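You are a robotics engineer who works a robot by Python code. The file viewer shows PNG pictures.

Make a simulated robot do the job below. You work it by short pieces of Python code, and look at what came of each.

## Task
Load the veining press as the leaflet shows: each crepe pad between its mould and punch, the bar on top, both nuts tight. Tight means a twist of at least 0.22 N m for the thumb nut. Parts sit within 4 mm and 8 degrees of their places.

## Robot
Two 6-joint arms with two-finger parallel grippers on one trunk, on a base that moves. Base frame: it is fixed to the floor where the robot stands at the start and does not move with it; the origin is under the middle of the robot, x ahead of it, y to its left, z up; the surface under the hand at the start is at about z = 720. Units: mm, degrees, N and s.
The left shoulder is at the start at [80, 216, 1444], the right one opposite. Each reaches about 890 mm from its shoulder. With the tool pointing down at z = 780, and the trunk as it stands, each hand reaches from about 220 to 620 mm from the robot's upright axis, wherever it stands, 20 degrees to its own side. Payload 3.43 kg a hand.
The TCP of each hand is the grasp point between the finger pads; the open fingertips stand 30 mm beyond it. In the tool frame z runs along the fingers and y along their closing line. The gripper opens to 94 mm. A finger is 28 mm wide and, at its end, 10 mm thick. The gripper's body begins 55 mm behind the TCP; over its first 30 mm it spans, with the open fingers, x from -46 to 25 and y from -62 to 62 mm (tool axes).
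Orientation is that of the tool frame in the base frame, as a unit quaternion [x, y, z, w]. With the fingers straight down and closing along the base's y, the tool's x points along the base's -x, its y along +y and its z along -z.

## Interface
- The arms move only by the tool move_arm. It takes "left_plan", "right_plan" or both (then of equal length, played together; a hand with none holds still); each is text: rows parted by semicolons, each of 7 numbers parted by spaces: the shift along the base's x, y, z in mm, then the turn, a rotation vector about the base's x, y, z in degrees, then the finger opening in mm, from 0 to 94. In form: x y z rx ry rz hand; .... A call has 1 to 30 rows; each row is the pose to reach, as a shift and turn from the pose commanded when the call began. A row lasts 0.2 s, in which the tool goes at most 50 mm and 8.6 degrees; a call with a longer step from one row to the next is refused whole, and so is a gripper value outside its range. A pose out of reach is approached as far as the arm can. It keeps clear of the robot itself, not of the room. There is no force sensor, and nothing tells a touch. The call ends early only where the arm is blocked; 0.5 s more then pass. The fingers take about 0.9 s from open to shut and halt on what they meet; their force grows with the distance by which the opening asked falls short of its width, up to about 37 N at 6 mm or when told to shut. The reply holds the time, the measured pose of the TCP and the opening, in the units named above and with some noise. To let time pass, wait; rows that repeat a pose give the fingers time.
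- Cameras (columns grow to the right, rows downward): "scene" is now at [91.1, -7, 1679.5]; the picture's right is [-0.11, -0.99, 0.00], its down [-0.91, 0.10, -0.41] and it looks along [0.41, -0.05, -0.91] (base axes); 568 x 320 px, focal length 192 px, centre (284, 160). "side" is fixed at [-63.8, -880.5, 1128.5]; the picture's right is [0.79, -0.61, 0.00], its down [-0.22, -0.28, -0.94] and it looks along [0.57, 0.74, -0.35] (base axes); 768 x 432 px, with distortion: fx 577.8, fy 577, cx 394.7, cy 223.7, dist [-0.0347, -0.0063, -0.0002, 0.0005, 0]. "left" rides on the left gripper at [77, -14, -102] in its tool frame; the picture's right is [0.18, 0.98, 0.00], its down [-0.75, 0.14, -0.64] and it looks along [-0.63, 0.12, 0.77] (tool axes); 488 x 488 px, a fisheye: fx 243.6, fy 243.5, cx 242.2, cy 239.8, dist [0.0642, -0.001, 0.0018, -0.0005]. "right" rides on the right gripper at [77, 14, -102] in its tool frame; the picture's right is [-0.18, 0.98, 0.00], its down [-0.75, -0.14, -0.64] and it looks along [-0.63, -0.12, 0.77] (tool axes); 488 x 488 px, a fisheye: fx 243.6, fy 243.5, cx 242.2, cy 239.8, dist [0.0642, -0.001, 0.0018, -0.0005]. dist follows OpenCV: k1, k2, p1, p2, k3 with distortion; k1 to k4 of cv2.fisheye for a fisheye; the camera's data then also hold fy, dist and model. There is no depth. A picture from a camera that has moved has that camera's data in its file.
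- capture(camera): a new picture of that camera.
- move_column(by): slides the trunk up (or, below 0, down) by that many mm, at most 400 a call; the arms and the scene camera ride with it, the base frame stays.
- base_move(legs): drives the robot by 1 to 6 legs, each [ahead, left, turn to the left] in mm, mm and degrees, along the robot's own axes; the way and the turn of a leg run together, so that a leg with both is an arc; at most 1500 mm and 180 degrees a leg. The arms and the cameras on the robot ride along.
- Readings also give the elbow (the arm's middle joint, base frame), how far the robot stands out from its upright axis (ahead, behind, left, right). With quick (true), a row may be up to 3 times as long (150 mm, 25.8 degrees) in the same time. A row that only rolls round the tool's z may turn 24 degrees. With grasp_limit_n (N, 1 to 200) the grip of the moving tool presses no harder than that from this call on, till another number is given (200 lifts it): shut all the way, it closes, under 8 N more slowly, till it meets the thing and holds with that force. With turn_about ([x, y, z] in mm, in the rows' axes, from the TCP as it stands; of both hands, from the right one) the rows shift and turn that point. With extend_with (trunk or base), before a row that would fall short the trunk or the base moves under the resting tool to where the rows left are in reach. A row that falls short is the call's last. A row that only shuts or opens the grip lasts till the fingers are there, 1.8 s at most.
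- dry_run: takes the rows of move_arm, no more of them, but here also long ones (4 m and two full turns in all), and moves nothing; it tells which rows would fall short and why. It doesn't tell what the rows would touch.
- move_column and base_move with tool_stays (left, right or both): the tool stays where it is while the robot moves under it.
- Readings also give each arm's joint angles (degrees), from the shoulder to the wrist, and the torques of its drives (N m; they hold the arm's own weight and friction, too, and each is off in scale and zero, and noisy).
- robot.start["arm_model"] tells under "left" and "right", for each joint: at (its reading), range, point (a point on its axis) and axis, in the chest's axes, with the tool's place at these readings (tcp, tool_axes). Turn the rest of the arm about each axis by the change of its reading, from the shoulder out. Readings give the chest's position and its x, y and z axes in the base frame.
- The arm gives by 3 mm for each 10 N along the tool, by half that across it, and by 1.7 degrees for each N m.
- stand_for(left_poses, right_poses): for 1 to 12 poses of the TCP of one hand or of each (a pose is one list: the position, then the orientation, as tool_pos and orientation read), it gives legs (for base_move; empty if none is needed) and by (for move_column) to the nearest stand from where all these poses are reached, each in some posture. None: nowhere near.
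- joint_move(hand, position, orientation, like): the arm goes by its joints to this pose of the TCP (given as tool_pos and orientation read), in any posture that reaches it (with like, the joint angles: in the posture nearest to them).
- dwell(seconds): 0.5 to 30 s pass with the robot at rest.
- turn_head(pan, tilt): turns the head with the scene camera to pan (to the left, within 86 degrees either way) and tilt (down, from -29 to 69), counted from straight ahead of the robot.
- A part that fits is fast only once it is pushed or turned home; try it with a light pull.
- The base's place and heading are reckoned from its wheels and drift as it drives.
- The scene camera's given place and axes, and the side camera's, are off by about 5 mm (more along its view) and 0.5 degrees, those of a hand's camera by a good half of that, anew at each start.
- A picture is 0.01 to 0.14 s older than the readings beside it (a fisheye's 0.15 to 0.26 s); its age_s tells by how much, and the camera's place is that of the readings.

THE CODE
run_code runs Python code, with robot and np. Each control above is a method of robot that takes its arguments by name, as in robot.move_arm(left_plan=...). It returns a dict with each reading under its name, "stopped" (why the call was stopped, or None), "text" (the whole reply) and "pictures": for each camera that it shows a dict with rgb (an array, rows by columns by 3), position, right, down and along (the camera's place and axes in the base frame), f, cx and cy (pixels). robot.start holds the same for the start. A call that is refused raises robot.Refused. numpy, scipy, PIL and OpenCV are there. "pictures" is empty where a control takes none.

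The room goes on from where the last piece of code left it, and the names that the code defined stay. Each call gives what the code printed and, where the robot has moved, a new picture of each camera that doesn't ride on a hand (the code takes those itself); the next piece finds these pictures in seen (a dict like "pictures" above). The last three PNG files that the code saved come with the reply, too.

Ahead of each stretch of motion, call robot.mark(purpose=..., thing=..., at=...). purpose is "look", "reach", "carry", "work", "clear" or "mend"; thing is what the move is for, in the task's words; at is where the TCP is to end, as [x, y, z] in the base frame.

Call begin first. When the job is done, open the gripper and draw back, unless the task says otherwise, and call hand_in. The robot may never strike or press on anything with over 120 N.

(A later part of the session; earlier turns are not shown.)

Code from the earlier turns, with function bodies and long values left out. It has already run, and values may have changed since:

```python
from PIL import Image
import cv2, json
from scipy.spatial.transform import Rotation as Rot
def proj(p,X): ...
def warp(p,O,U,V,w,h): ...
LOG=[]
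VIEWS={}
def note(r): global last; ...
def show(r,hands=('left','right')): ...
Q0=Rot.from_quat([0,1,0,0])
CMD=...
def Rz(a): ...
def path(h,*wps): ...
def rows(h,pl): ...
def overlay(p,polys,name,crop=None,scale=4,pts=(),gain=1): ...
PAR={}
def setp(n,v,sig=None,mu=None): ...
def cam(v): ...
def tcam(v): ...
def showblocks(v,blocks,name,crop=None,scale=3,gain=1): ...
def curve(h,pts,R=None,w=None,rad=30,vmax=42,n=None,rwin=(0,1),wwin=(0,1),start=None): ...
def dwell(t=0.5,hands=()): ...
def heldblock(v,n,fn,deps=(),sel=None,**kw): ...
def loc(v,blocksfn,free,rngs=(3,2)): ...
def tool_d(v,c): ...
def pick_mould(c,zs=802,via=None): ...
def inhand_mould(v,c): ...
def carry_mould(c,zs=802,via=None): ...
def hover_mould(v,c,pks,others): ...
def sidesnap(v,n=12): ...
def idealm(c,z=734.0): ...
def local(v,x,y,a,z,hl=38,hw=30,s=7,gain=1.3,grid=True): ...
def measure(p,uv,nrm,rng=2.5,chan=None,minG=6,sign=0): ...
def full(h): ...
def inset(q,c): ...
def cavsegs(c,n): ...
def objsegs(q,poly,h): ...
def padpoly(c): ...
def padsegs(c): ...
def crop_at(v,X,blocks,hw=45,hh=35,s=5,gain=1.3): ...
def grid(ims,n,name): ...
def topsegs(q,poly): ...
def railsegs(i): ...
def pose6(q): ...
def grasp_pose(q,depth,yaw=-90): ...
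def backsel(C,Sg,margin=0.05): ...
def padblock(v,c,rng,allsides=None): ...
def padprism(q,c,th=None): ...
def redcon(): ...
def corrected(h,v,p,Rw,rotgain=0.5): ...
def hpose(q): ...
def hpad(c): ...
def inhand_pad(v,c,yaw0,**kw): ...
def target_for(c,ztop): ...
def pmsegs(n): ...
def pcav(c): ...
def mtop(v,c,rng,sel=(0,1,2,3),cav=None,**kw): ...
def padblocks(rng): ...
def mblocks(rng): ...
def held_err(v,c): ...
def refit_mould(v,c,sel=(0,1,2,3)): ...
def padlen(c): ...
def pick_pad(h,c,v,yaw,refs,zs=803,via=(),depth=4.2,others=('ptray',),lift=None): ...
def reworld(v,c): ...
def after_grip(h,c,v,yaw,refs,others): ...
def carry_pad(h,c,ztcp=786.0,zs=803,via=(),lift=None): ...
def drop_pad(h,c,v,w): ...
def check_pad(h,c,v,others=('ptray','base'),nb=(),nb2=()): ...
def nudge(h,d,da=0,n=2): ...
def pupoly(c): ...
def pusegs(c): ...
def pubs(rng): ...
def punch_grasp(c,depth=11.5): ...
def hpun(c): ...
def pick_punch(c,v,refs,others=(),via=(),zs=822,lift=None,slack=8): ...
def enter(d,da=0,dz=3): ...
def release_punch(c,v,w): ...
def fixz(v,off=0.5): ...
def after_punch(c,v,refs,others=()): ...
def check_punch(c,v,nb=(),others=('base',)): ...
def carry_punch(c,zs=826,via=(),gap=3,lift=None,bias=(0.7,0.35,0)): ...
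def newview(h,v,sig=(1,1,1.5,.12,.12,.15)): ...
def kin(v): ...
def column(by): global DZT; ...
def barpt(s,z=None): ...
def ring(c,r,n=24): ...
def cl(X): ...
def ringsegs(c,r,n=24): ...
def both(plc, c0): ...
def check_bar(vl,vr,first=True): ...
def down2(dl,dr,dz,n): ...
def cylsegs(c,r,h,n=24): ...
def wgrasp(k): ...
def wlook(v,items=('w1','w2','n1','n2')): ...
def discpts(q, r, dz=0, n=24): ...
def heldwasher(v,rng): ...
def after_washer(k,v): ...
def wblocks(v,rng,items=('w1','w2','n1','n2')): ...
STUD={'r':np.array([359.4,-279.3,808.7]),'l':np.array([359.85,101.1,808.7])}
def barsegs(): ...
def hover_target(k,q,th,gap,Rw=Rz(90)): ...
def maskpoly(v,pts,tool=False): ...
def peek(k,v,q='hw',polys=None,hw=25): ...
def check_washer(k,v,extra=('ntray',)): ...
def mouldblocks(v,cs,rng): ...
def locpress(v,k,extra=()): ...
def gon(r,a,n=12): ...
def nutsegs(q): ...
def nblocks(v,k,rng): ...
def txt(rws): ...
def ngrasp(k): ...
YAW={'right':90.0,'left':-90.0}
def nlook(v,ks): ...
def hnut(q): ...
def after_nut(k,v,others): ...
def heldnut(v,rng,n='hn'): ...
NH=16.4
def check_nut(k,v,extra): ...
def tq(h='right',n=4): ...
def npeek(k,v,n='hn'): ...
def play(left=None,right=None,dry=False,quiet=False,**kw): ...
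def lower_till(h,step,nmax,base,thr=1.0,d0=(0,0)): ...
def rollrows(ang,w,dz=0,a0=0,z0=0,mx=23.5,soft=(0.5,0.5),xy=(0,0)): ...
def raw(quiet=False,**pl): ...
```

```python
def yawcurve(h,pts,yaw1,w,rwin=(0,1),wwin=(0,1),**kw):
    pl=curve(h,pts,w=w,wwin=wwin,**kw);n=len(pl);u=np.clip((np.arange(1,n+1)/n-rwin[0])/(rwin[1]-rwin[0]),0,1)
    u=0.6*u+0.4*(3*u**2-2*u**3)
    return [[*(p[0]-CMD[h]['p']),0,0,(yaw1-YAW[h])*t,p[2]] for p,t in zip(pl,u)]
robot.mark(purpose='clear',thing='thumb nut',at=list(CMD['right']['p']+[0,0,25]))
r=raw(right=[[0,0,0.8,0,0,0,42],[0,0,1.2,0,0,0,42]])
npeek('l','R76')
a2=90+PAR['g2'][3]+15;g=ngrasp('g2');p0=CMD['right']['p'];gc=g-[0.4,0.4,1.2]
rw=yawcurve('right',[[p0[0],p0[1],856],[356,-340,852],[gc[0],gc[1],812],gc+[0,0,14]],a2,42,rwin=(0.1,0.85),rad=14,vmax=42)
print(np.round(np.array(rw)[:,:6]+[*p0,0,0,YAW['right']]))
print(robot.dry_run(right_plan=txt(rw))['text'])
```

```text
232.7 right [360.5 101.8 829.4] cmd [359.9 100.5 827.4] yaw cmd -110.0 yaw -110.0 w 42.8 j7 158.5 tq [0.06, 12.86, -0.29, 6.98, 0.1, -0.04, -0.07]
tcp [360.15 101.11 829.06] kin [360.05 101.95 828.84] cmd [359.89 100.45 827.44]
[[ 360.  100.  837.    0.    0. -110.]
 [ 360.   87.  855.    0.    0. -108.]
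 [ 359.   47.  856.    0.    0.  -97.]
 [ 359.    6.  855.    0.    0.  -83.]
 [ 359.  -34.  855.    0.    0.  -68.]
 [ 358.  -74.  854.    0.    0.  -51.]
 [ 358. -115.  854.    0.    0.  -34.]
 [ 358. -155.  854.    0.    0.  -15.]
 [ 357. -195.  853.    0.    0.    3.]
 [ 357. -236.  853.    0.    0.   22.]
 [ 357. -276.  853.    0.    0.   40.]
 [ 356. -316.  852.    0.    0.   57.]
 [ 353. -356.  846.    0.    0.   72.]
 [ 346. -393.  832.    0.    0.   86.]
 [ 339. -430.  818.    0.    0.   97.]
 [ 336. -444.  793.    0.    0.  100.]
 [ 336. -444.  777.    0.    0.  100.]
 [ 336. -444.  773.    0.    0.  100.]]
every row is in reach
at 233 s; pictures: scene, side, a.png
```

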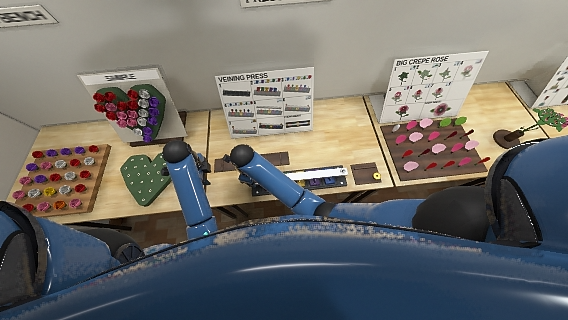

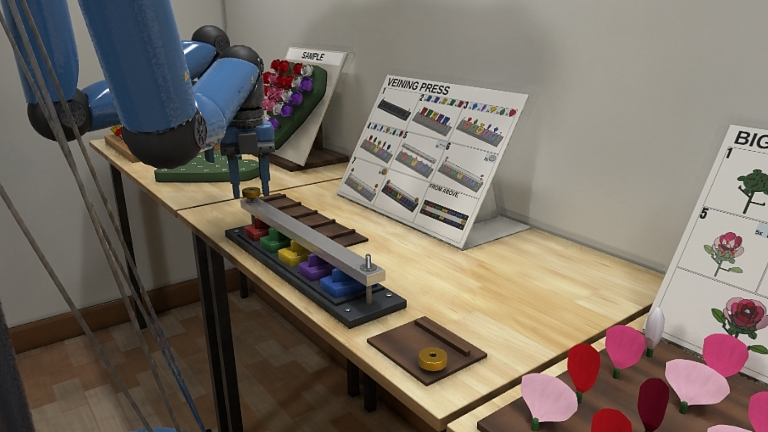

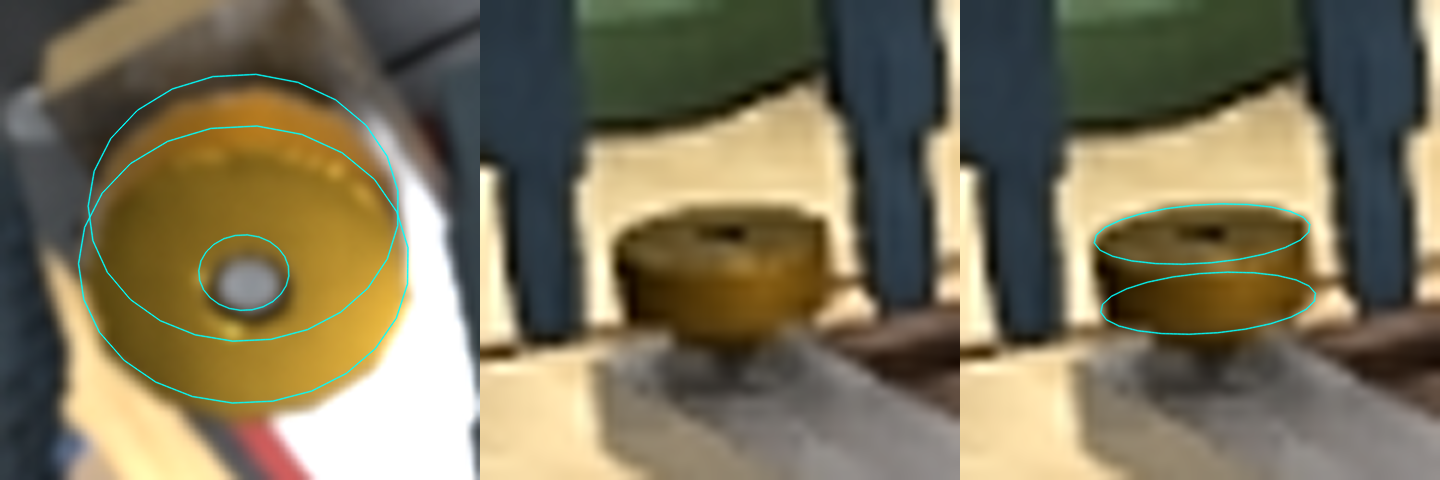

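```python
robot.mark(purpose='reach',thing='thumb nut',at=list(g))
try:
    r=raw(right=rw+[rw[-1]]*2)
    nlook('R77',('g2',));print('to go',g-cam('R77')['T'][0])
except robot.Refused as e: print('refused',e)
```

```text
refused row 3 steps farther than a row can; nothing moved
at 233 s; pictures: scene, side
```

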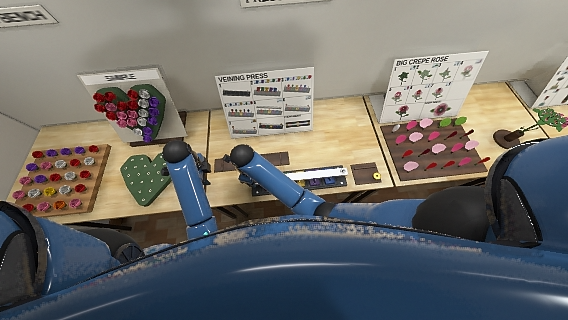

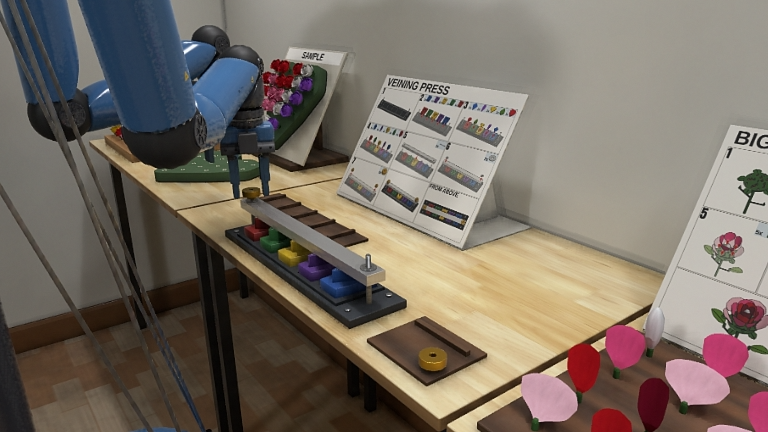

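```python
def yawcurve(h,pts,yaw1,w,r0=1,r1=1,**kw):
    need=int(np.ceil(abs(yaw1-YAW[h])/8.45))+r0+r1
    pl=curve(h,pts,w=w,**kw)
    if len(pl)<need: pl=curve(h,pts,w=w,**{**kw,'n':need})
    n=len(pl);u=np.clip((np.arange(1,n+1)-r0)/(n-r0-r1),0,1)
    return [[*(p[0]-CMD[h]['p']),0,0,(yaw1-YAW[h])*t,p[2]] for p,t in zip(pl,u)]
a2=90+PAR['g2'][3]-15
rw=yawcurve('right',[[p0[0],p0[1],856],[356,-340,852],[gc[0],gc[1],812],gc+[0,0,14]],a2,42,rad=14,vmax=42)
print(np.round(np.array(rw)[:,:6]+[*p0,0,0,YAW['right']])[[0,1,2,3,-6,-5,-4,-3,-2,-1]],len(rw))
if 'every row is in reach' in robot.dry_run(right_plan=txt(rw))['text']:
    r=raw(right=rw+[rw[-1]]*2)
    nlook('R77',('g2',));print('to go',g-cam('R77')['T'][0])
```

```text
[[ 360.  100.  834.    0.    0. -110.]
 [ 360.   96.  852.    0.    0. -102.]
 [ 360.   68.  856.    0.    0.  -94.]
 [ 359.   39.  855.    0.    0.  -85.]
 [ 346. -390.  833.    0.    0.   37.]
 [ 341. -416.  823.    0.    0.   46.]
 [ 336. -441.  809.    0.    0.   54.]
 [ 336. -444.  787.    0.    0.   62.]
 [ 336. -444.  776.    0.    0.   70.]
 [ 336. -444.  773.    0.    0.   70.]] 24
238.0 right [ 336.  -442.8  771.9] cmd [ 335.7 -444.5  773.1] yaw cmd 70.1 yaw 70.0 w 42.8 j7 -111.7 tq [-0.17, 7.87, -0.27, 7.07, 0.06, -0.02, -0.01]
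v_R77 [-0.48 -0.21  0.76 -0.02  0.01 -0.02] +- [0.08 0.07 0.02 0.08 0.08 0.08]
[ 335.37 -443.86  773.27] [[ 336.   -442.8   771.9 ]
 [ 336.16 -443.74  773.38]
 [ 335.91 -442.83  772.79]
 [ 335.72 -444.46  773.12]]
to go [  0.75  -0.2  -12.96]
at 238 s; pictures: scene, side, a.png
```

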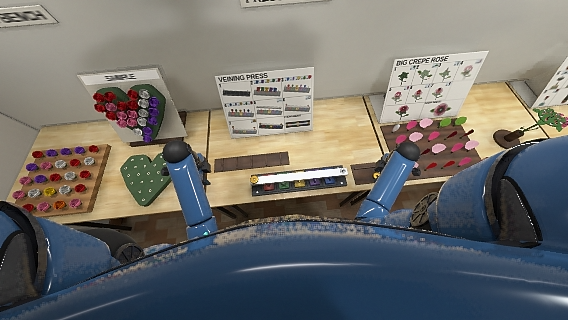

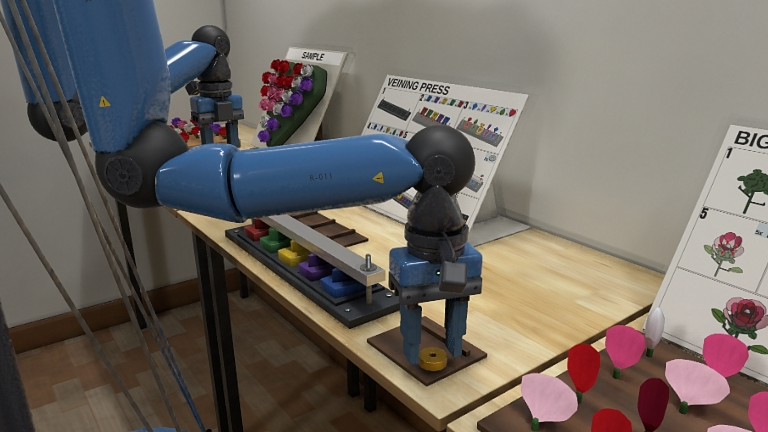

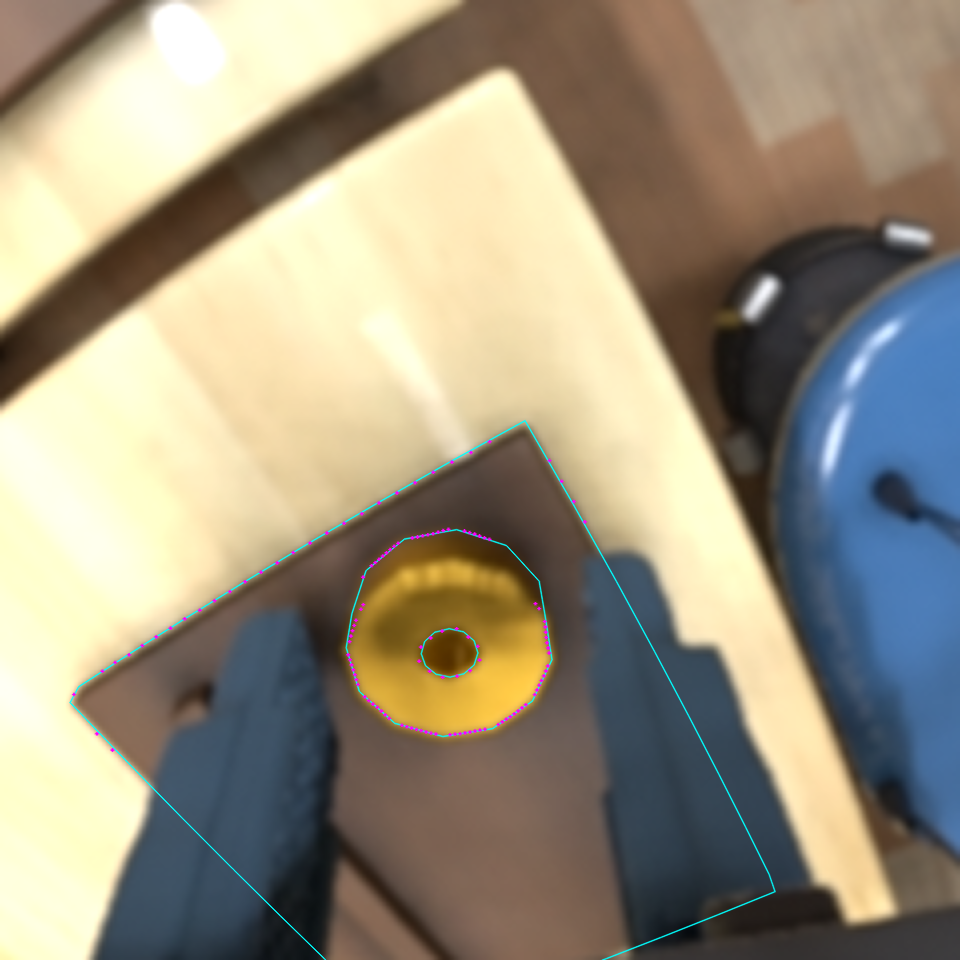

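```python
pl=path('right',dict(p=CMD['right']['p']+[0.5,-0.4,-13.0],n=4));pl+=[(pl[-1][0],pl[-1][1],0)]*3
r=play(right=pl,grasp_limit_n=12)
HN1=PAR['hn'].copy()
after_nut('g2','R78',[])
```

```text
t 240.6 stopped None chest [0.5, -0.3, 1332.4]
right [335.8, -443.3, 761.0] [ 0.24  0.   70.05] w 32.3 j [41.7, -2.0, 0.0, 98.0, 0.0, -96.3, -111.7] tq [-0.01, 8.22, -0.22, 6.67, 0.11, 0.15, -0.05]
 cmd [ 336.2 -444.9  760.1] [ 0.    0.   70.12] err [-0.4  1.6  0.9]
tcp [ 335.84 -444.49  761.21] expected [-0.45 -0.21 19.49]
hn [-0.15 -0.12 19.5   0.    0.26 14.15] +- [0.06 0.07 0.05 0.1  0.22 1.09]
at 241 s; pictures: scene, side, a.png
```

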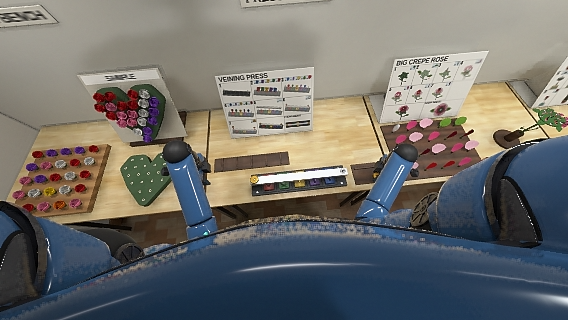

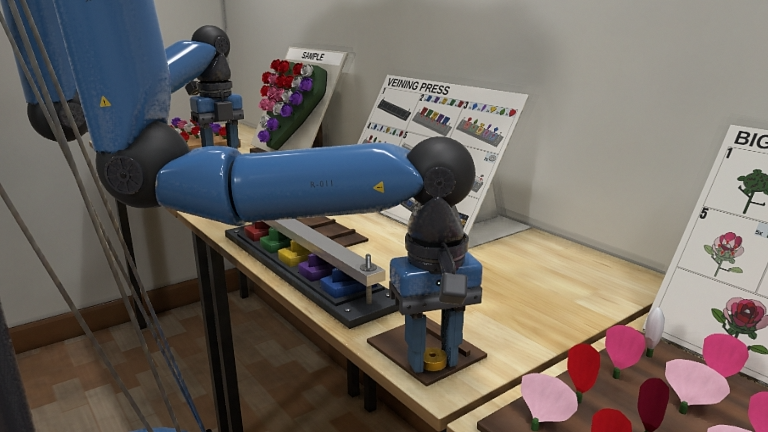

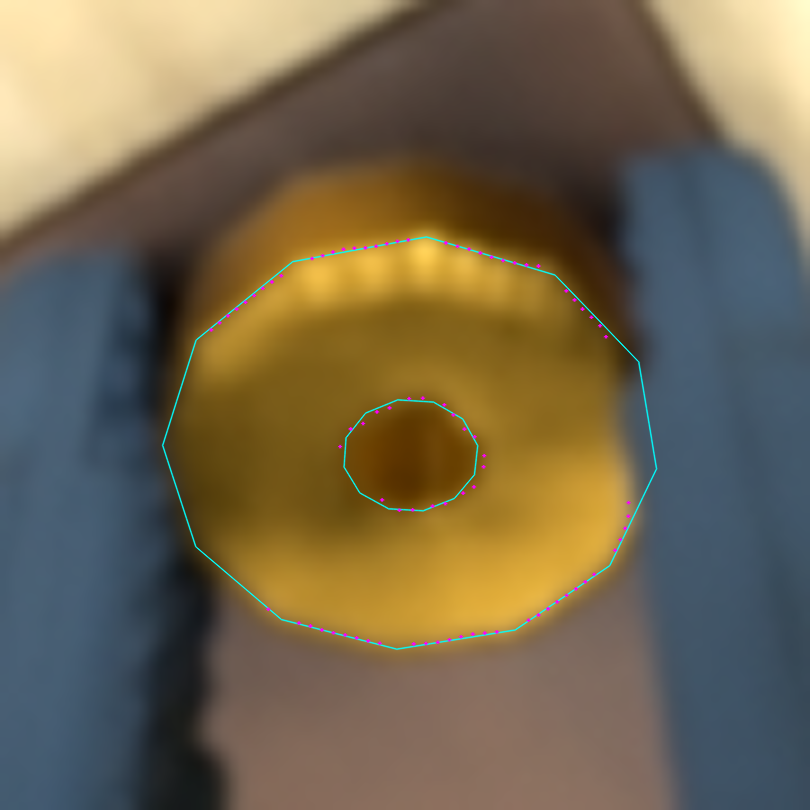

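```python
Y2=152
t=hover_target('r',PAR['hn'],NH,2.5,Rz(Y2));print(t)
p0=CMD['right']['p'];tc=t-[-0.5,0.8,0.6]
rw=yawcurve('right',[[p0[0],p0[1],800],[355,-345,857],[tc[0],tc[1],857],tc+[0,0,1]],Y2,0,r0=2,r1=2,rad=22,vmax=30);rw+=[[*(tc-p0),0,0,Y2-YAW['right'],0]]
gl=np.array([359.85-0.5,101.1+0.8,829.6]);q0=CMD['left']['p']
lw=yawcurve('left',[[gl[0],gl[1],858],gl+[0,0,1]],10,42,r0=0,r1=2,rad=25,vmax=30,n=len(rw)-1);lw+=[[*(gl-q0),0,0,10-YAW['left'],42]]
print(np.round(np.array(rw)[:,:6]+[*p0,0,0,YAW['right']]),np.round(np.array(lw)[:,:6]+[*q0,0,0,YAW['left']]))
n=max(len(rw),len(lw));rw+=[rw[-1]]*(n-len(rw));lw+=[lw[-1]]*(n-len(lw))
tx=robot.dry_run(right_plan=txt(rw),left_plan=txt(lw))['text'];print(tx)
d_=gl-q0
print(robot.dry_run(left_plan=txt([[*d_,0,0,a+90,42] for a in [-90,-50,-10,30,70,110,130,90,50,10,-30,-70,-110,-150,-170]]))['text'])
```

```text
[ 359.48 -279.47  847.1 ]
[[ 336. -445.  765.    0.    0.   70.]
 [ 336. -445.  778.    0.    0.   70.]
 [ 337. -439.  796.    0.    0.   78.]
 [ 340. -426.  810.    0.    0.   86.]
 [ 343. -409.  820.    0.    0.   95.]
 [ 346. -392.  830.    0.    0.  103.]
 [ 349. -375.  840.    0.    0.  111.]
 [ 352. -358.  849.    0.    0.  119.]
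 [ 355. -339.  855.    0.    0.  127.]
 [ 357. -320.  857.    0.    0.  136.]
 [ 358. -300.  857.    0.    0.  144.]
 [ 360. -285.  855.    0.    0.  152.]
 [ 360. -280.  850.    0.    0.  152.]
 [ 360. -280.  848.    0.    0.  152.]
 [ 360. -280.  847.    0.    0.  152.]] [[380. 286. 860.   0.   0. -82.]
 [378. 274. 860.   0.   0. -73.]
 [376. 255. 860.   0.   0. -65.]
 [374. 236. 859.   0.   0. -57.]
 [372. 218. 859.   0.   0. -48.]
 [370. 199. 859.   0.   0. -40.]
 [368. 181. 859.   0.   0. -32.]
 [366. 162. 859.   0.   0. -23.]
 [364. 143. 858.   0.   0. -15.]
 [362. 125. 858.   0.   0.  -7.]
 [360. 107. 853.   0.   0.   2.]
 [359. 102. 840.   0.   0.  10.]
 [359. 102. 833.   0.   0.  10.]
 [359. 102. 831.   0.   0.  10.]
 [359. 102. 830.   0.   0.  10.]]
every row is in reach
every row is in reach
at 241 s; pictures: scene, side
```

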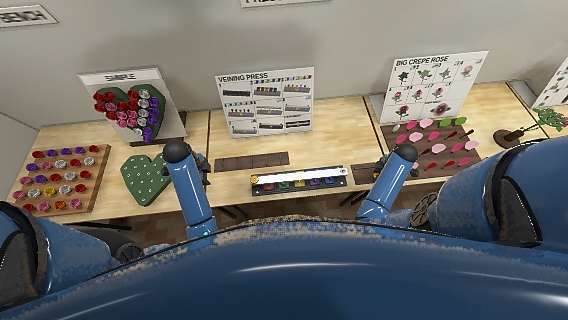

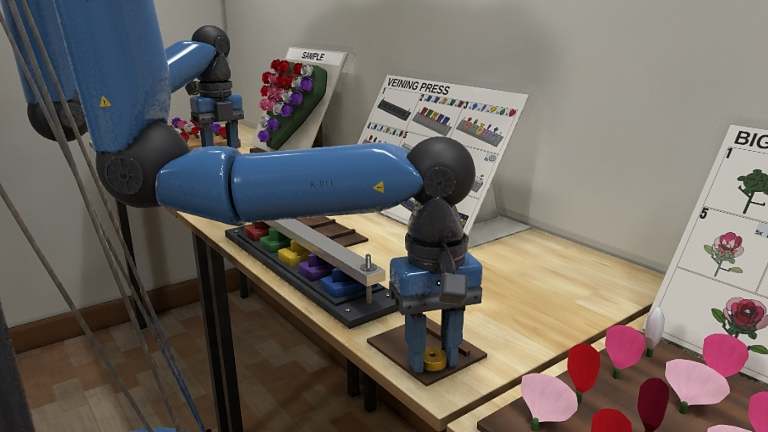

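```python
lw=yawcurve('left',[[gl[0],gl[1],860],gl+[0,0,14]],10,46,r0=0,r1=0,rad=14,vmax=30,n=13)
lw+=[[*(gl-q0+[0,0,dz]),0,0,10-YAW['left'],w] for dz,w in ((7,46),(2,44),(0,42))]
print(np.round(np.array(lw)[-7:,:6]+[*q0,0,0,YAW['left']]))
robot.mark(purpose='carry',thing='thumb nut',at=list(t-[0,0,16]))
r=raw(right=rw,left=lw);dwell(0.5,['right','left'])
d=check_nut('r','R79',('ntray',))
def seenut(v,k,ztop,a=15,n=None):
    h='right' if v[0]=='R' else 'left';n=n or 'hn'+k
    newview(h,v,(.8,.8,1,.08,.08,.1));fixz(v);pos,Rt=cam(v)['T'];x=Rt.inv().apply(np.r_[STUD[k][:2],ztop]-pos)
    setp(n,[*x,0,0,a],[3,3,.02,.1,.1,8])
    B=loc(v,lambda rng:heldnut(v,rng,n),[n],(4,3,2,1.5));e=Rt.apply(PAR[n][:3]);print(h,'tcp',pos,'nut in tool',PAR[n],'nut-tcp in base',e)
    u=np.round(proj(tcam(v),PAR[n][:3])).astype(int)
    return showblocks(v,B,None,(u[0]-45,u[1]-50,u[0]+45,u[1]+40),6,1.5),e
im,e=seenut('L30','l',809.5);Image.fromarray(im).save('c.png')
```

```text
[[361. 115. 860.   0.   0. -13.]
 [359. 103. 853.   0.   0.  -5.]
 [359. 102. 846.   0.   0.   2.]
 [359. 102. 844.   0.   0.  10.]
 [359. 102. 837.   0.   0.  10.]
 [359. 102. 832.   0.   0.  10.]
 [359. 102. 830.   0.   0.  10.]]
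244.4 right [ 359.6 -279.7  847. ] cmd [ 360.  -280.3  846.5] yaw cmd 152.0 yaw 151.9 w 32.3 j7 -165.0 tq [0.17, 6.3, -0.27, 7.01, 0.07, 0.05, -0.04]
244.4 left [359.  100.9 829.1] cmd [359.4 101.9 829.6] yaw cmd 10.0 yaw 10.1 w 41.8 j7 32.2 tq [1.44, 7.07, 0.35, 6.26, 0.3, -0.1, -0.13]
t 244.9 stopped None chest [0.5, -0.4, 1332.4]
right [359.7, -279.7, 847.0] [  0.31  -0.16 151.87] w 32.3 j [13.1, -9.2, 0.0, 120.9, 0.2, -111.8, -165.0] tq [0.09, 6.03, -0.26, 6.85, 0.08, 0.03, -0.04]
left [359.1, 100.9, 829.2] [ 0.   0.  10.1] w 41.8 j [-22.2, -7.5, 0.0, 116.0, 0.0, -108.5, 32.2] tq [1.31, 6.85, 0.57, 6.07, 0.24, 0.0, -0.17]
hn [-0.65  0.37 19.5   0.01 -0.48 14.58] was [-0.15 -0.12 19.5   0.    0.26 14.15]
v_R79 [-0.38 -0.8   0.78  0.03  0.02 -0.02] +- [0.16 0.14 0.02 0.05 0.07 0.02]
tcp [ 359.53 -280.93  847.56] kin [ 359.34 -280.12  847.2 ] cmd [ 359.98 -280.27  846.5 ] stud-nut [ 0.04  1.3  -2.96]
left tcp [359.48 101.39 830.14] nut in tool [-0.33  0.04 20.63 -0.03 -0.12  8.77] nut-tcp in base [  0.33   0.1  -20.63]
at 245 s; pictures: scene, side, b.png, a.png, c.png
```

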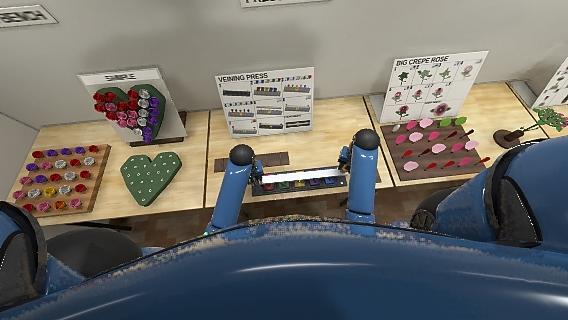

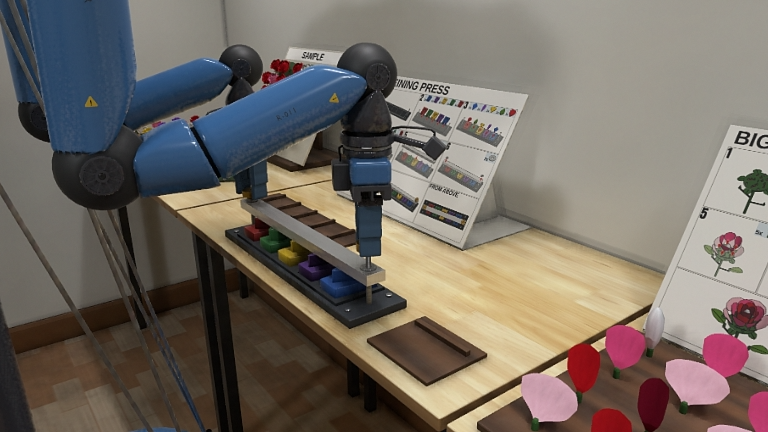

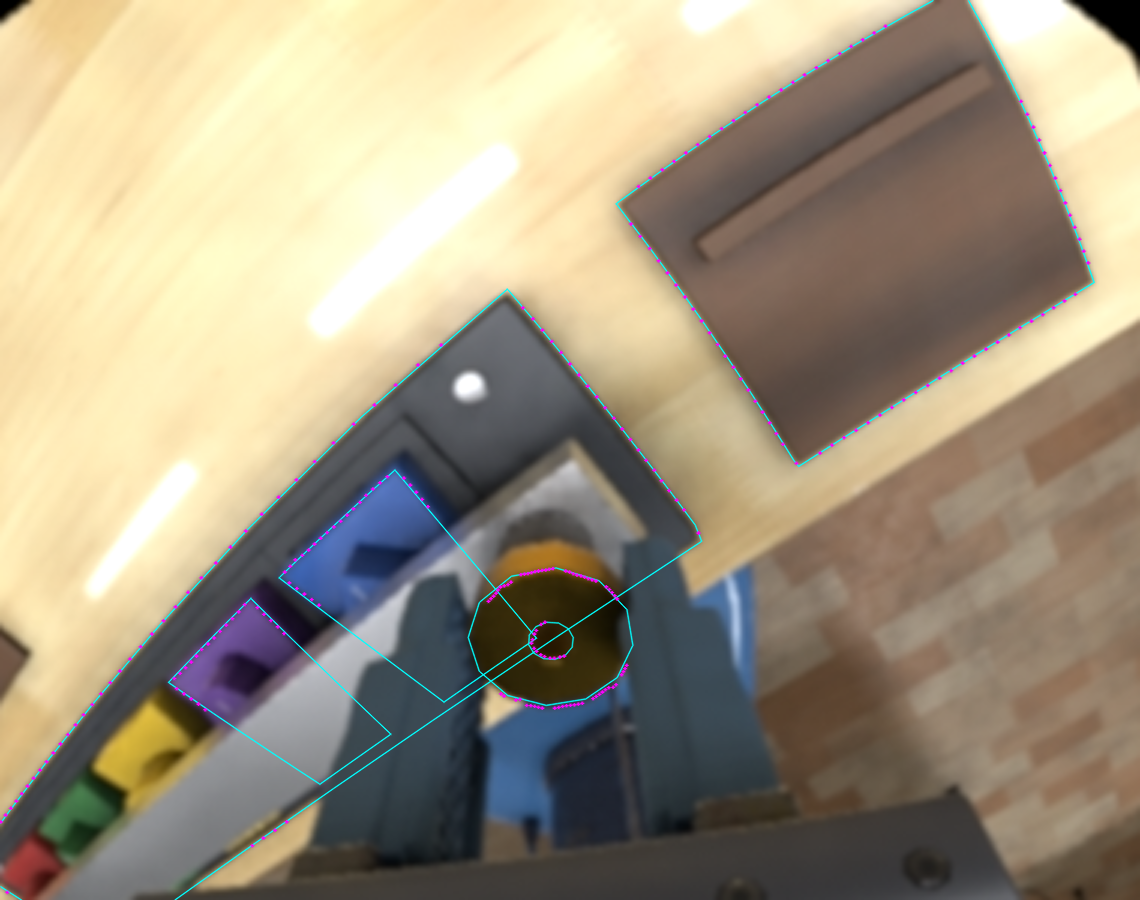

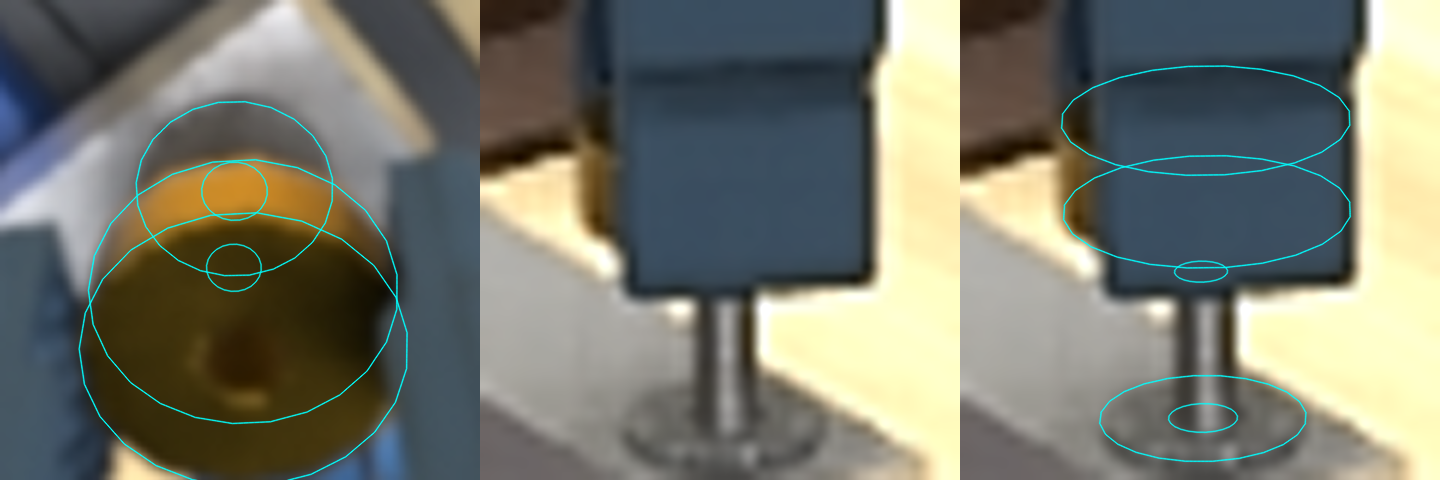

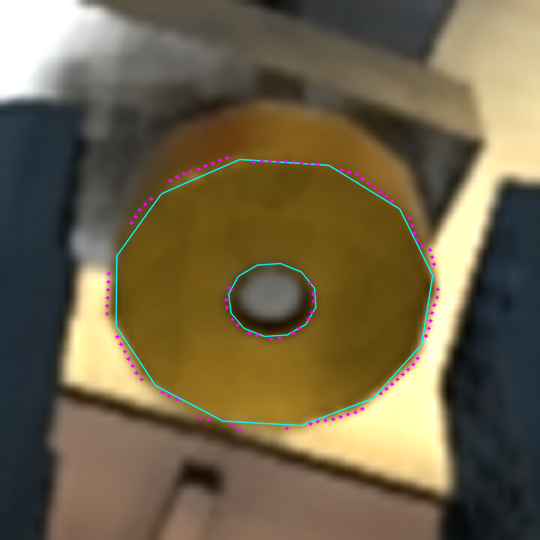

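```python
r=enter([0.1,0.9,-2.96],dz=2.5);tq()
npeek('r','R80')
```

```text
t 246.2 stopped None chest [0.2, -0.3, 1332.5]
right [360.9, -279.1, 841.7] [  0.31  -0.16 151.87] w 32.3 j [12.8, -9.3, 0.0, 120.2, 0.1, -111.0, -164.6] tq [0.1, 6.36, -0.15, 6.12, 0.21, 0.22, -0.06]
 cmd [ 360.1 -279.4  841. ] [  0.   0. 152.] err [0.8 0.3 0.7]
240.6 [ 335.8 -443.3  761. ] 32.3 [-0.01, 8.22, -0.22, 6.67, 0.11, 0.15, -0.05]
244.4 [ 359.6 -279.7  847. ] 32.3 [0.17, 6.3, -0.27, 7.01, 0.07, 0.05, -0.04]
244.9 [ 359.7 -279.7  847. ] 32.3 [0.09, 6.03, -0.26, 6.85, 0.08, 0.03, -0.04]
246.2 [ 360.9 -279.1  841.7] 32.3 [0.1, 6.36, -0.15, 6.12, 0.21, 0.22, -0.06]
tcp [ 360.43 -279.26  842.53] kin [ 361.06 -279.09  842.28] cmd [ 360.08 -279.37  841.04]
at 246 s; pictures: scene, side, a.png
```

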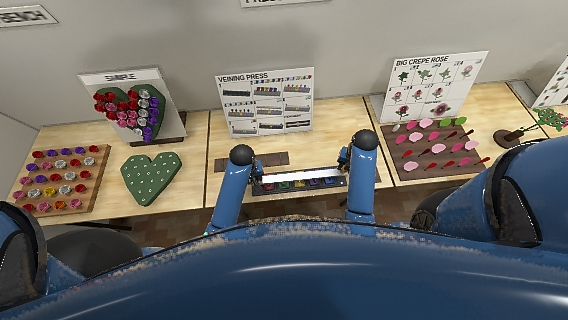

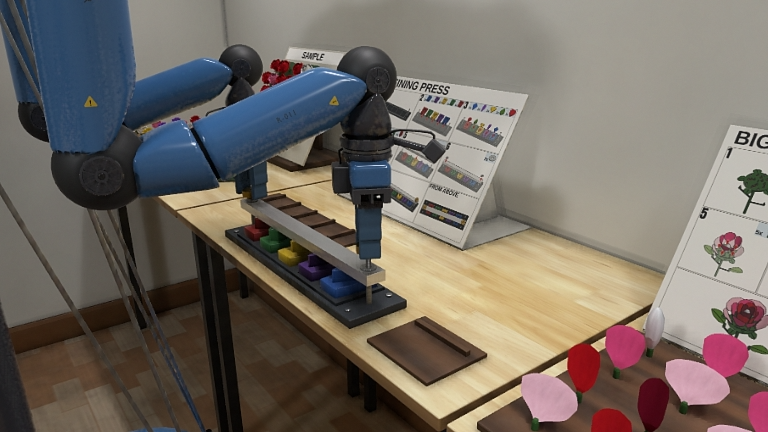

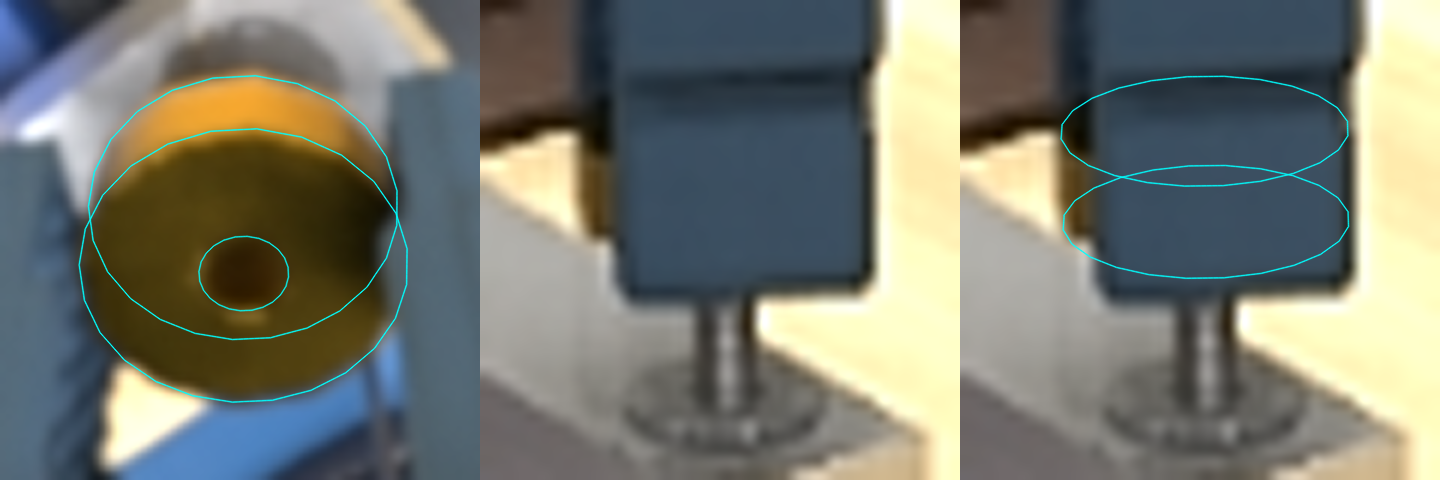

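```python
p=CMD['right']['p']+[-0.8,-0.1,0]
r=play(right=path('right',dict(p=p+[0,0,-0.3],n=1),dict(p=p+[0,0,-3],n=2,ease=False)))
T=r['right_joint torques']
if T[3]>6.0 and T[1]>5.0:
    r=play(right=path('right',dict(p=CMD['right']['p']+[0,0,-7],n=3)))
    lower_till('right',2.0,1,(6.0,6.9))
npeek('r','R81')
```

```text
t 247.0 stopped None chest [0.7, -0.4, 1332.4]
right [360.4, -278.2, 840.8] [  0.31  -0.16 151.87] w 32.3 j [12.9, -9.6, 0.0, 120.0, 0.2, -110.5, -164.7] tq [0.22, 6.4, -0.24, 6.89, 0.17, 0.03, -0.05]
 cmd [ 359.3 -279.5  838. ] [  0.   0. 152.] err [1.1 1.3 2.8]
t 247.9 stopped None chest [0.5, -0.7, 1332.4]
right [360.2, -277.2, 832.7] [  0.16  -0.   151.87] w 32.3 j [12.7, -9.9, 0.0, 118.9, 0.0, -109.1, -164.5] tq [-0.67, 4.97, -0.23, 6.41, 0.65, -0.18, -0.04]
 cmd [ 359.3 -279.5  831. ] [  0.   0. 152.] err [0.9 2.3 1.7]
248.6 [ 359.1 -279.3  830.4] cmd 829.0 [-0.97, 4.67, -0.24, 6.86, 0.63, -0.34, 0.0] load 1.37
tcp [ 359.45 -279.31  830.65] kin [ 359.45 -279.23  830.43] cmd [ 359.28 -279.47  829.04]
at 249 s; pictures: scene, side, a.png
```

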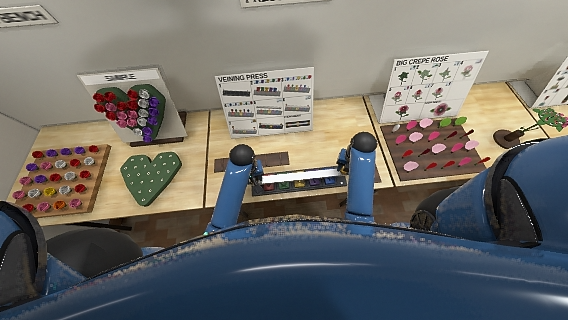

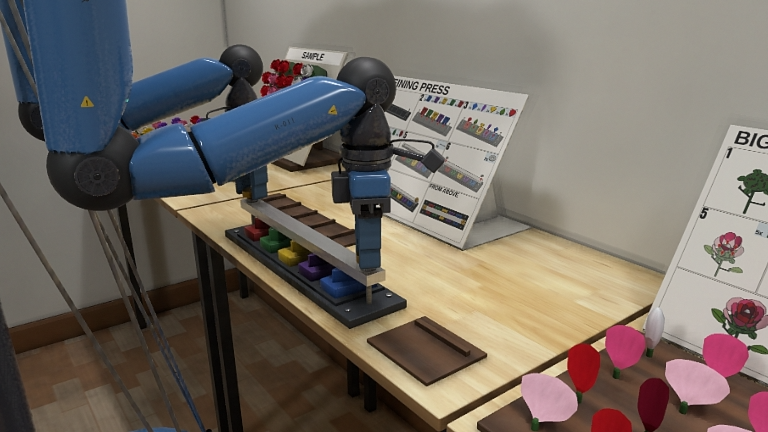

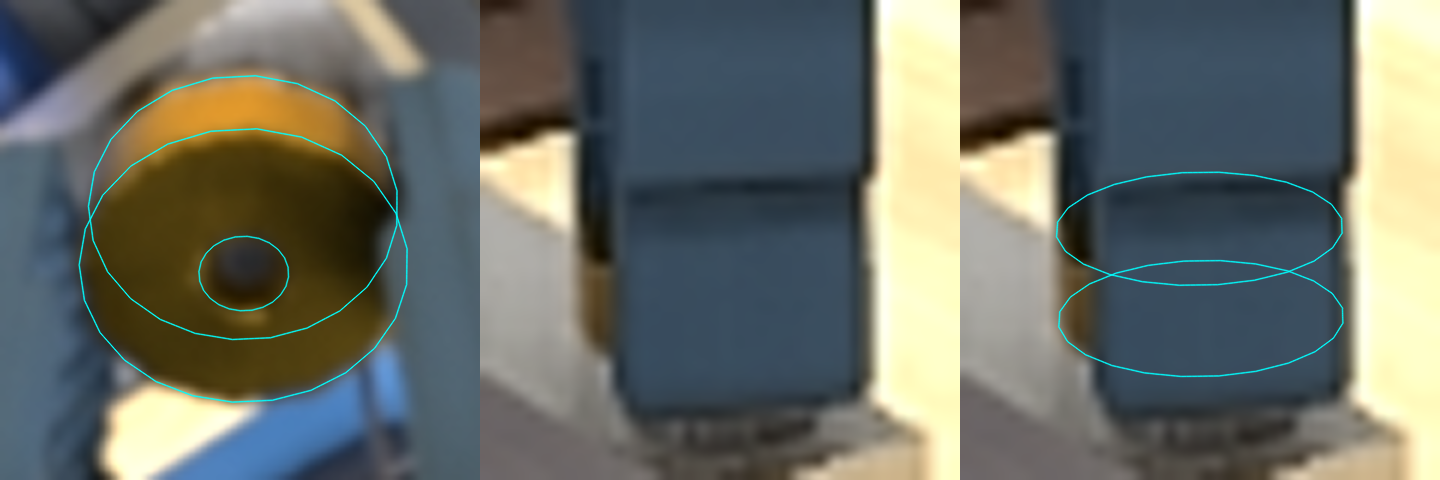

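```python
robot.mark(purpose='work',thing='thumb nuts',at=list(CMD['right']['p']-[0,0,2]))
hold=lambda w,n=1,a=0,z=0:[[0,0,z,0,0,a,w]]*n
rw=hold(0,2)+[[0,-0.3,-0.6,0,0,0,0]]+rollrows(-330,0,dz=-1.4,z0=-0.6,xy=(0,-0.3))
lr=rollrows(-180,0,dz=-0.8,mx=13.5)
lw=hold(0,3)+lr
print(len(rw),len(lw))
r=raw(right=rw,left=lw,grasp_limit_n=12)
def look2(vr,vl):
    ims=[];sidesnap('D'+vr);D=cam('D'+vr)
    for h,v,k in (('right',vr,'r'),('left',vl,'l')):
        newview(h,v,(.8,.8,1,.08,.08,.1));fixz(v);u=np.round(proj(tcam(v),[0,0,20])).astype(int);us=np.round(proj(D,STUD[k]-[0,0,8])).astype(int)
        ims+=[overlay(cam(v),[],None,(u[0]-40,u[1]-45,u[0]+40,u[1]+35),5,gain=1.5),overlay(D,[],None,(us[0]-20,us[1]-20,us[0]+20,us[1]+20),10,gain=1.4)];print(h,'kin',kin(v)[:3].mean(0))
    grid(ims,4,'a.png')
look2('R82','L31')
```

```text
19 18
253.7 right [ 357.5 -279.5  827.2] cmd [ 359.3 -279.8  827. ] yaw cmd -178.0 yaw -178.5 w 31.2 j7 165.5 tq [-0.76, 5.47, -0.26, 5.79, 0.55, 0.22, 0.01]
253.7 left [359.  100.6 828.9] cmd [359.4 101.9 828.8] yaw cmd -170.0 yaw -170.1 w 33.7 j7 -147.6 tq [0.99, 7.58, 0.39, 5.24, 0.41, 0.5, -0.15]
right kin [ 358.31 -279.64  827.56]
left kin [359.12 100.65 828.63]
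at 254 s; pictures: scene, side, a.png
```

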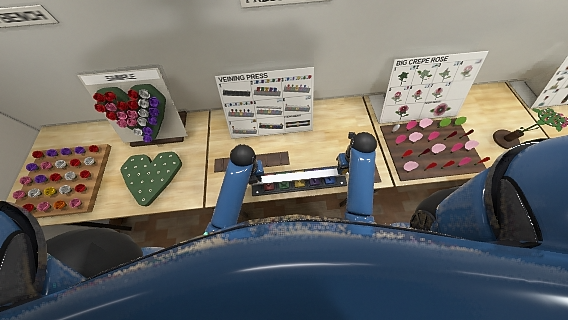

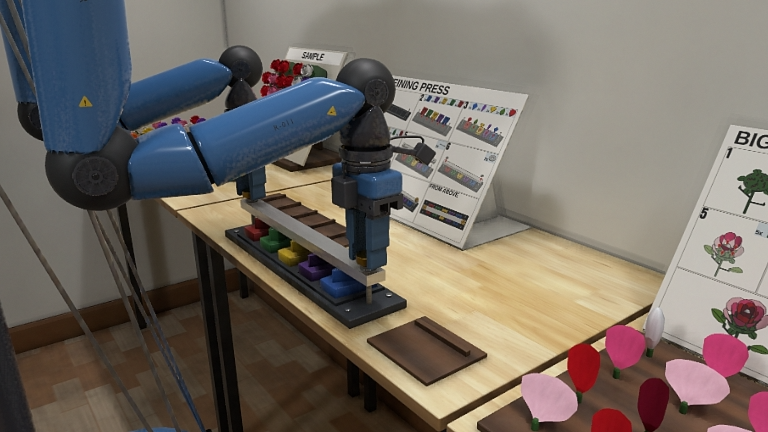

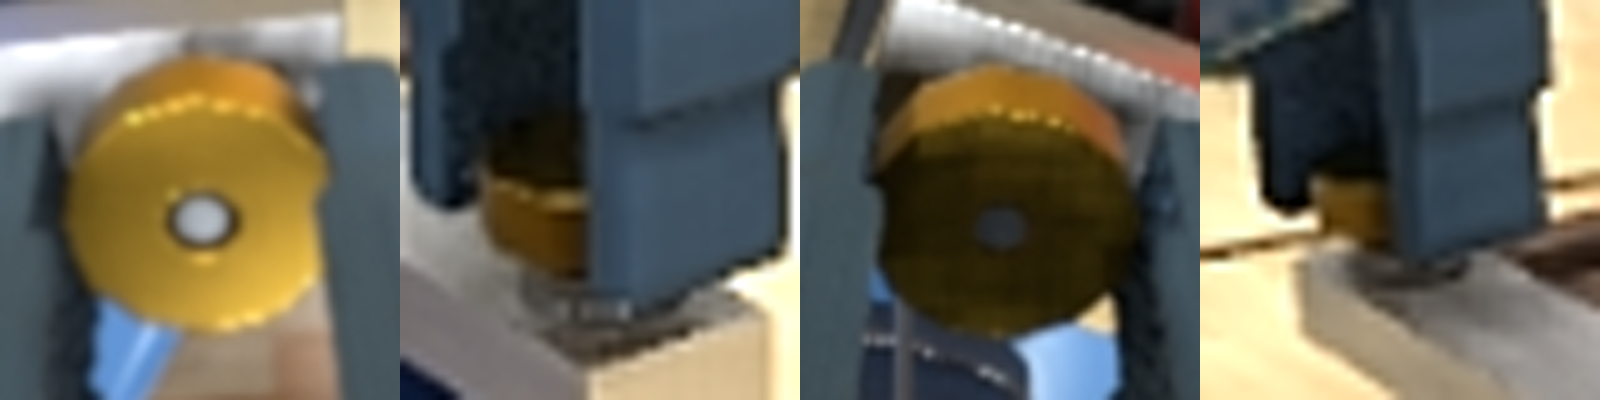

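```python
def nutangle(v,z,x0=(0,0)):
    best=[]
    for a in (0,7.5,15,22.5):
        setp('hx',[*x0,z,0,0,a],[2,2,.02,.1,.1,8]);setp('gr',[16.9],[.4]);g0=PAR['gd'][0]
        def segs():
            PAR['gd'][0]=PAR['gr'][0];s=hnut(PAR['hx']);PAR['gd'][0]=g0;return s
        B=loc(v,lambda rng:[heldblock(v,'hx',segs,deps=['gr'],sel=range(12),rng=rng,step=1.2,minG=3,chan=(1,.5,-1.5),trim=.05)],['hx','gr'],(3,2,1.5,1.5))
        res=B[0][1]();best.append((np.mean(np.minimum(np.abs(res),2)),PAR['hx'].copy(),PAR['gr'][0],len(res)))
    best.sort(key=lambda x:x[0]);print(v,[(round(b[0],2),round(b[1][5]%30,1)) for b in best],best[0][1:]);return best[0][1]
for v,z in (('L30',20.6),('L31',20.6),('R82',19.5),('R75',19.0),('R76',19.5)): nutangle(v,z)
ims=[]
for v,z in (('L30',20.6),('L31',20.6),('R82',19.5)):
    c=tcam(v);c=dict(c);c['rgb']=np.clip(VIEWS[v]['rgb']*1.6,0,255)
    im=warp(c,[20,-20,z],[0,1/12,0],[-1/12,0,0],480,480).copy()
    g=gon(17,15);cv2.polylines(im,[np.round(np.c_[(g[:,1]+20)*12,(20-g[:,0])*12]).astype(np.int32)],True,(0,255,255),1);ims.append(im)
grid(ims,3,'a.png')
```

```text
L30 [(np.float64(0.64), np.float64(15.4)), (np.float64(0.64), np.float64(14.7)), (np.float64(0.68), np.float64(16.2)), (np.float64(0.98), np.float64(29.1))] (array([-0.42, -0.12, 20.6 , -0.01,  0.01, 15.38]), np.float64(17.27954248327074), 118)
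L31 [(np.float64(0.7), np.float64(12.4)), (np.float64(0.7), np.float64(13.9)), (np.float64(0.71), np.float64(18.0)), (np.float64(0.73), np.float64(4.8))] (array([-1.57,  0.04, 20.6 , -0.02,  0.02, 12.38]), np.float64(17.248211246692325), 84)
R82 [(np.float64(0.43), np.float64(7.1)), (np.float64(0.43), np.float64(8.6)), (np.float64(0.46), np.float64(6.6)), (np.float64(0.89), np.float64(20.6))] (array([ 0.9 , -0.  , 19.5 ,  0.03, -0.01,  7.08]), np.float64(17.153067728104222), 69)
R75 [(np.float64(0.68), np.float64(16.4)), (np.float64(0.69), np.float64(18.0)), (np.float64(0.73), np.float64(15.9)), (np.float64(0.78), np.float64(21.7))] (array([-1.12,  0.13, 19.  , -0.03,  0.01, 16.45]), np.float64(16.608625311308792), 69)
R76 [(np.float64(0.68), np.float64(14.2)), (np.float64(0.75), np.float64(13.4)), (np.float64(0.77), np.float64(13.6)), (np.float64(0.83), np.float64(20.7))] (array([-2.54, -0.01, 19.5 , -0.04,  0.02, 14.24]), np.float64(17.420431403308612), 92)
at 254 s; pictures: a.png
```

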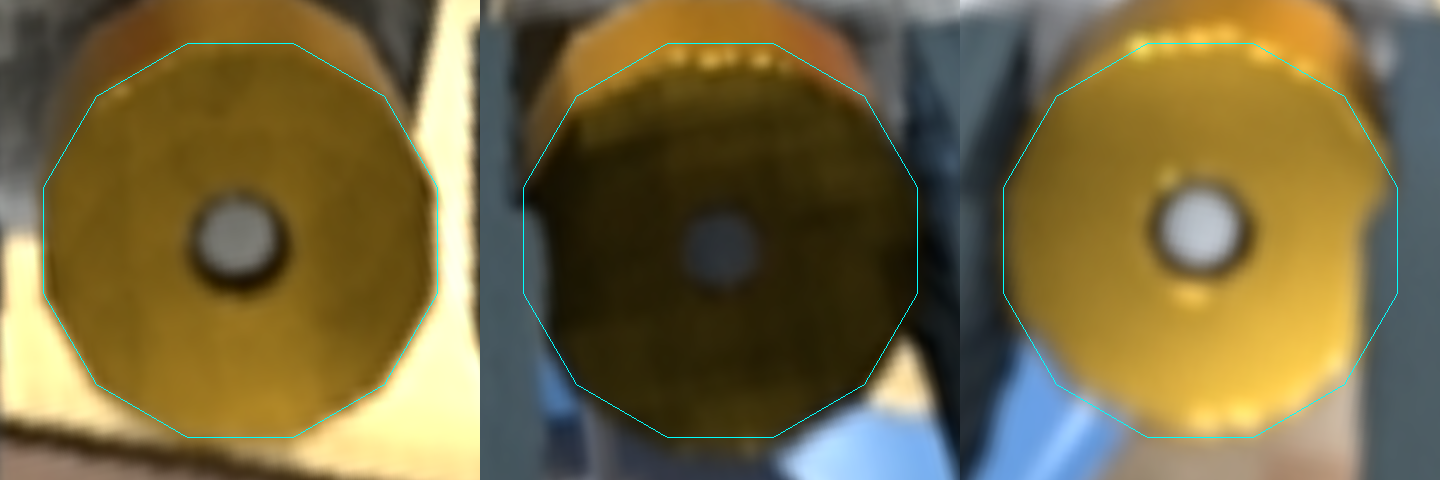

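```python
rw=hold(41,2)+rollrows(330,41,xy=(0.3,0.2),dz=-0.6);lw=hold(41,2)+rollrows(315,41,xy=(0.3,0.0),dz=-1.0,mx=22.5)
print(len(rw),len(lw))
r=raw(right=rw+[rw[-1]],left=lw+[lw[-1]])
look2('R83','L32')
ims=[]
for v,k in (('R83','r'),('L32','l')):
    z=cam(v)['T'][0][2]-808.0;q=nutangle(v,z)
    c=dict(tcam(v));c['rgb']=np.clip(VIEWS[v]['rgb']*1.6,0,255)
    im=warp(c,[20,-20,z],[0,1/12,0],[-1/12,0,0],480,480).copy()
    g=gon(17,q[5])+q[:2];cv2.polylines(im,[np.round(np.c_[(g[:,1]+20)*12,(20-g[:,0])*12]).astype(np.int32)],True,(0,255,255),1);ims.append(im)
grid(ims,2,'b.png')
```

```text
18 17
257.9 right [ 360.2 -279.3  827.7] cmd [ 359.6 -279.6  826.4] yaw cmd 152.0 yaw 152.2 w 41.3 j7 -164.9 tq [0.42, 6.28, -0.2, 6.53, 0.06, 0.1, -0.06]
257.9 left [360.  100.3 825.6] cmd [359.7 101.9 827.8] yaw cmd 145.0 yaw 145.0 w 40.6 j7 167.6 tq [1.67, 7.09, 0.32, 5.8, 0.24, 0.08, -0.17]
right kin [ 360.04 -278.98  827.54]
left kin [359.79  99.72 826.38]
R83 [(np.float64(0.72), np.float64(1.4)), (np.float64(0.75), np.float64(3.2)), (np.float64(0.83), np.float64(25.2)), (np.float64(0.86), np.float64(11.9))] (array([-1.23,  0.79, 19.82, -0.01,  0.05,  1.39]), np.float64(17.242310605669385), 117)
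L32 [(np.float64(0.8), np.float64(2.7)), (np.float64(0.81), np.float64(28.3)), (np.float64(0.83), np.float64(3.7)), (np.float64(0.87), np.float64(10.5))] (array([-3.03, -0.78, 19.16, -0.  ,  0.11,  2.69]), np.float64(17.063110660269547), 116)
at 258 s; pictures: scene, side, a.png, b.png
```

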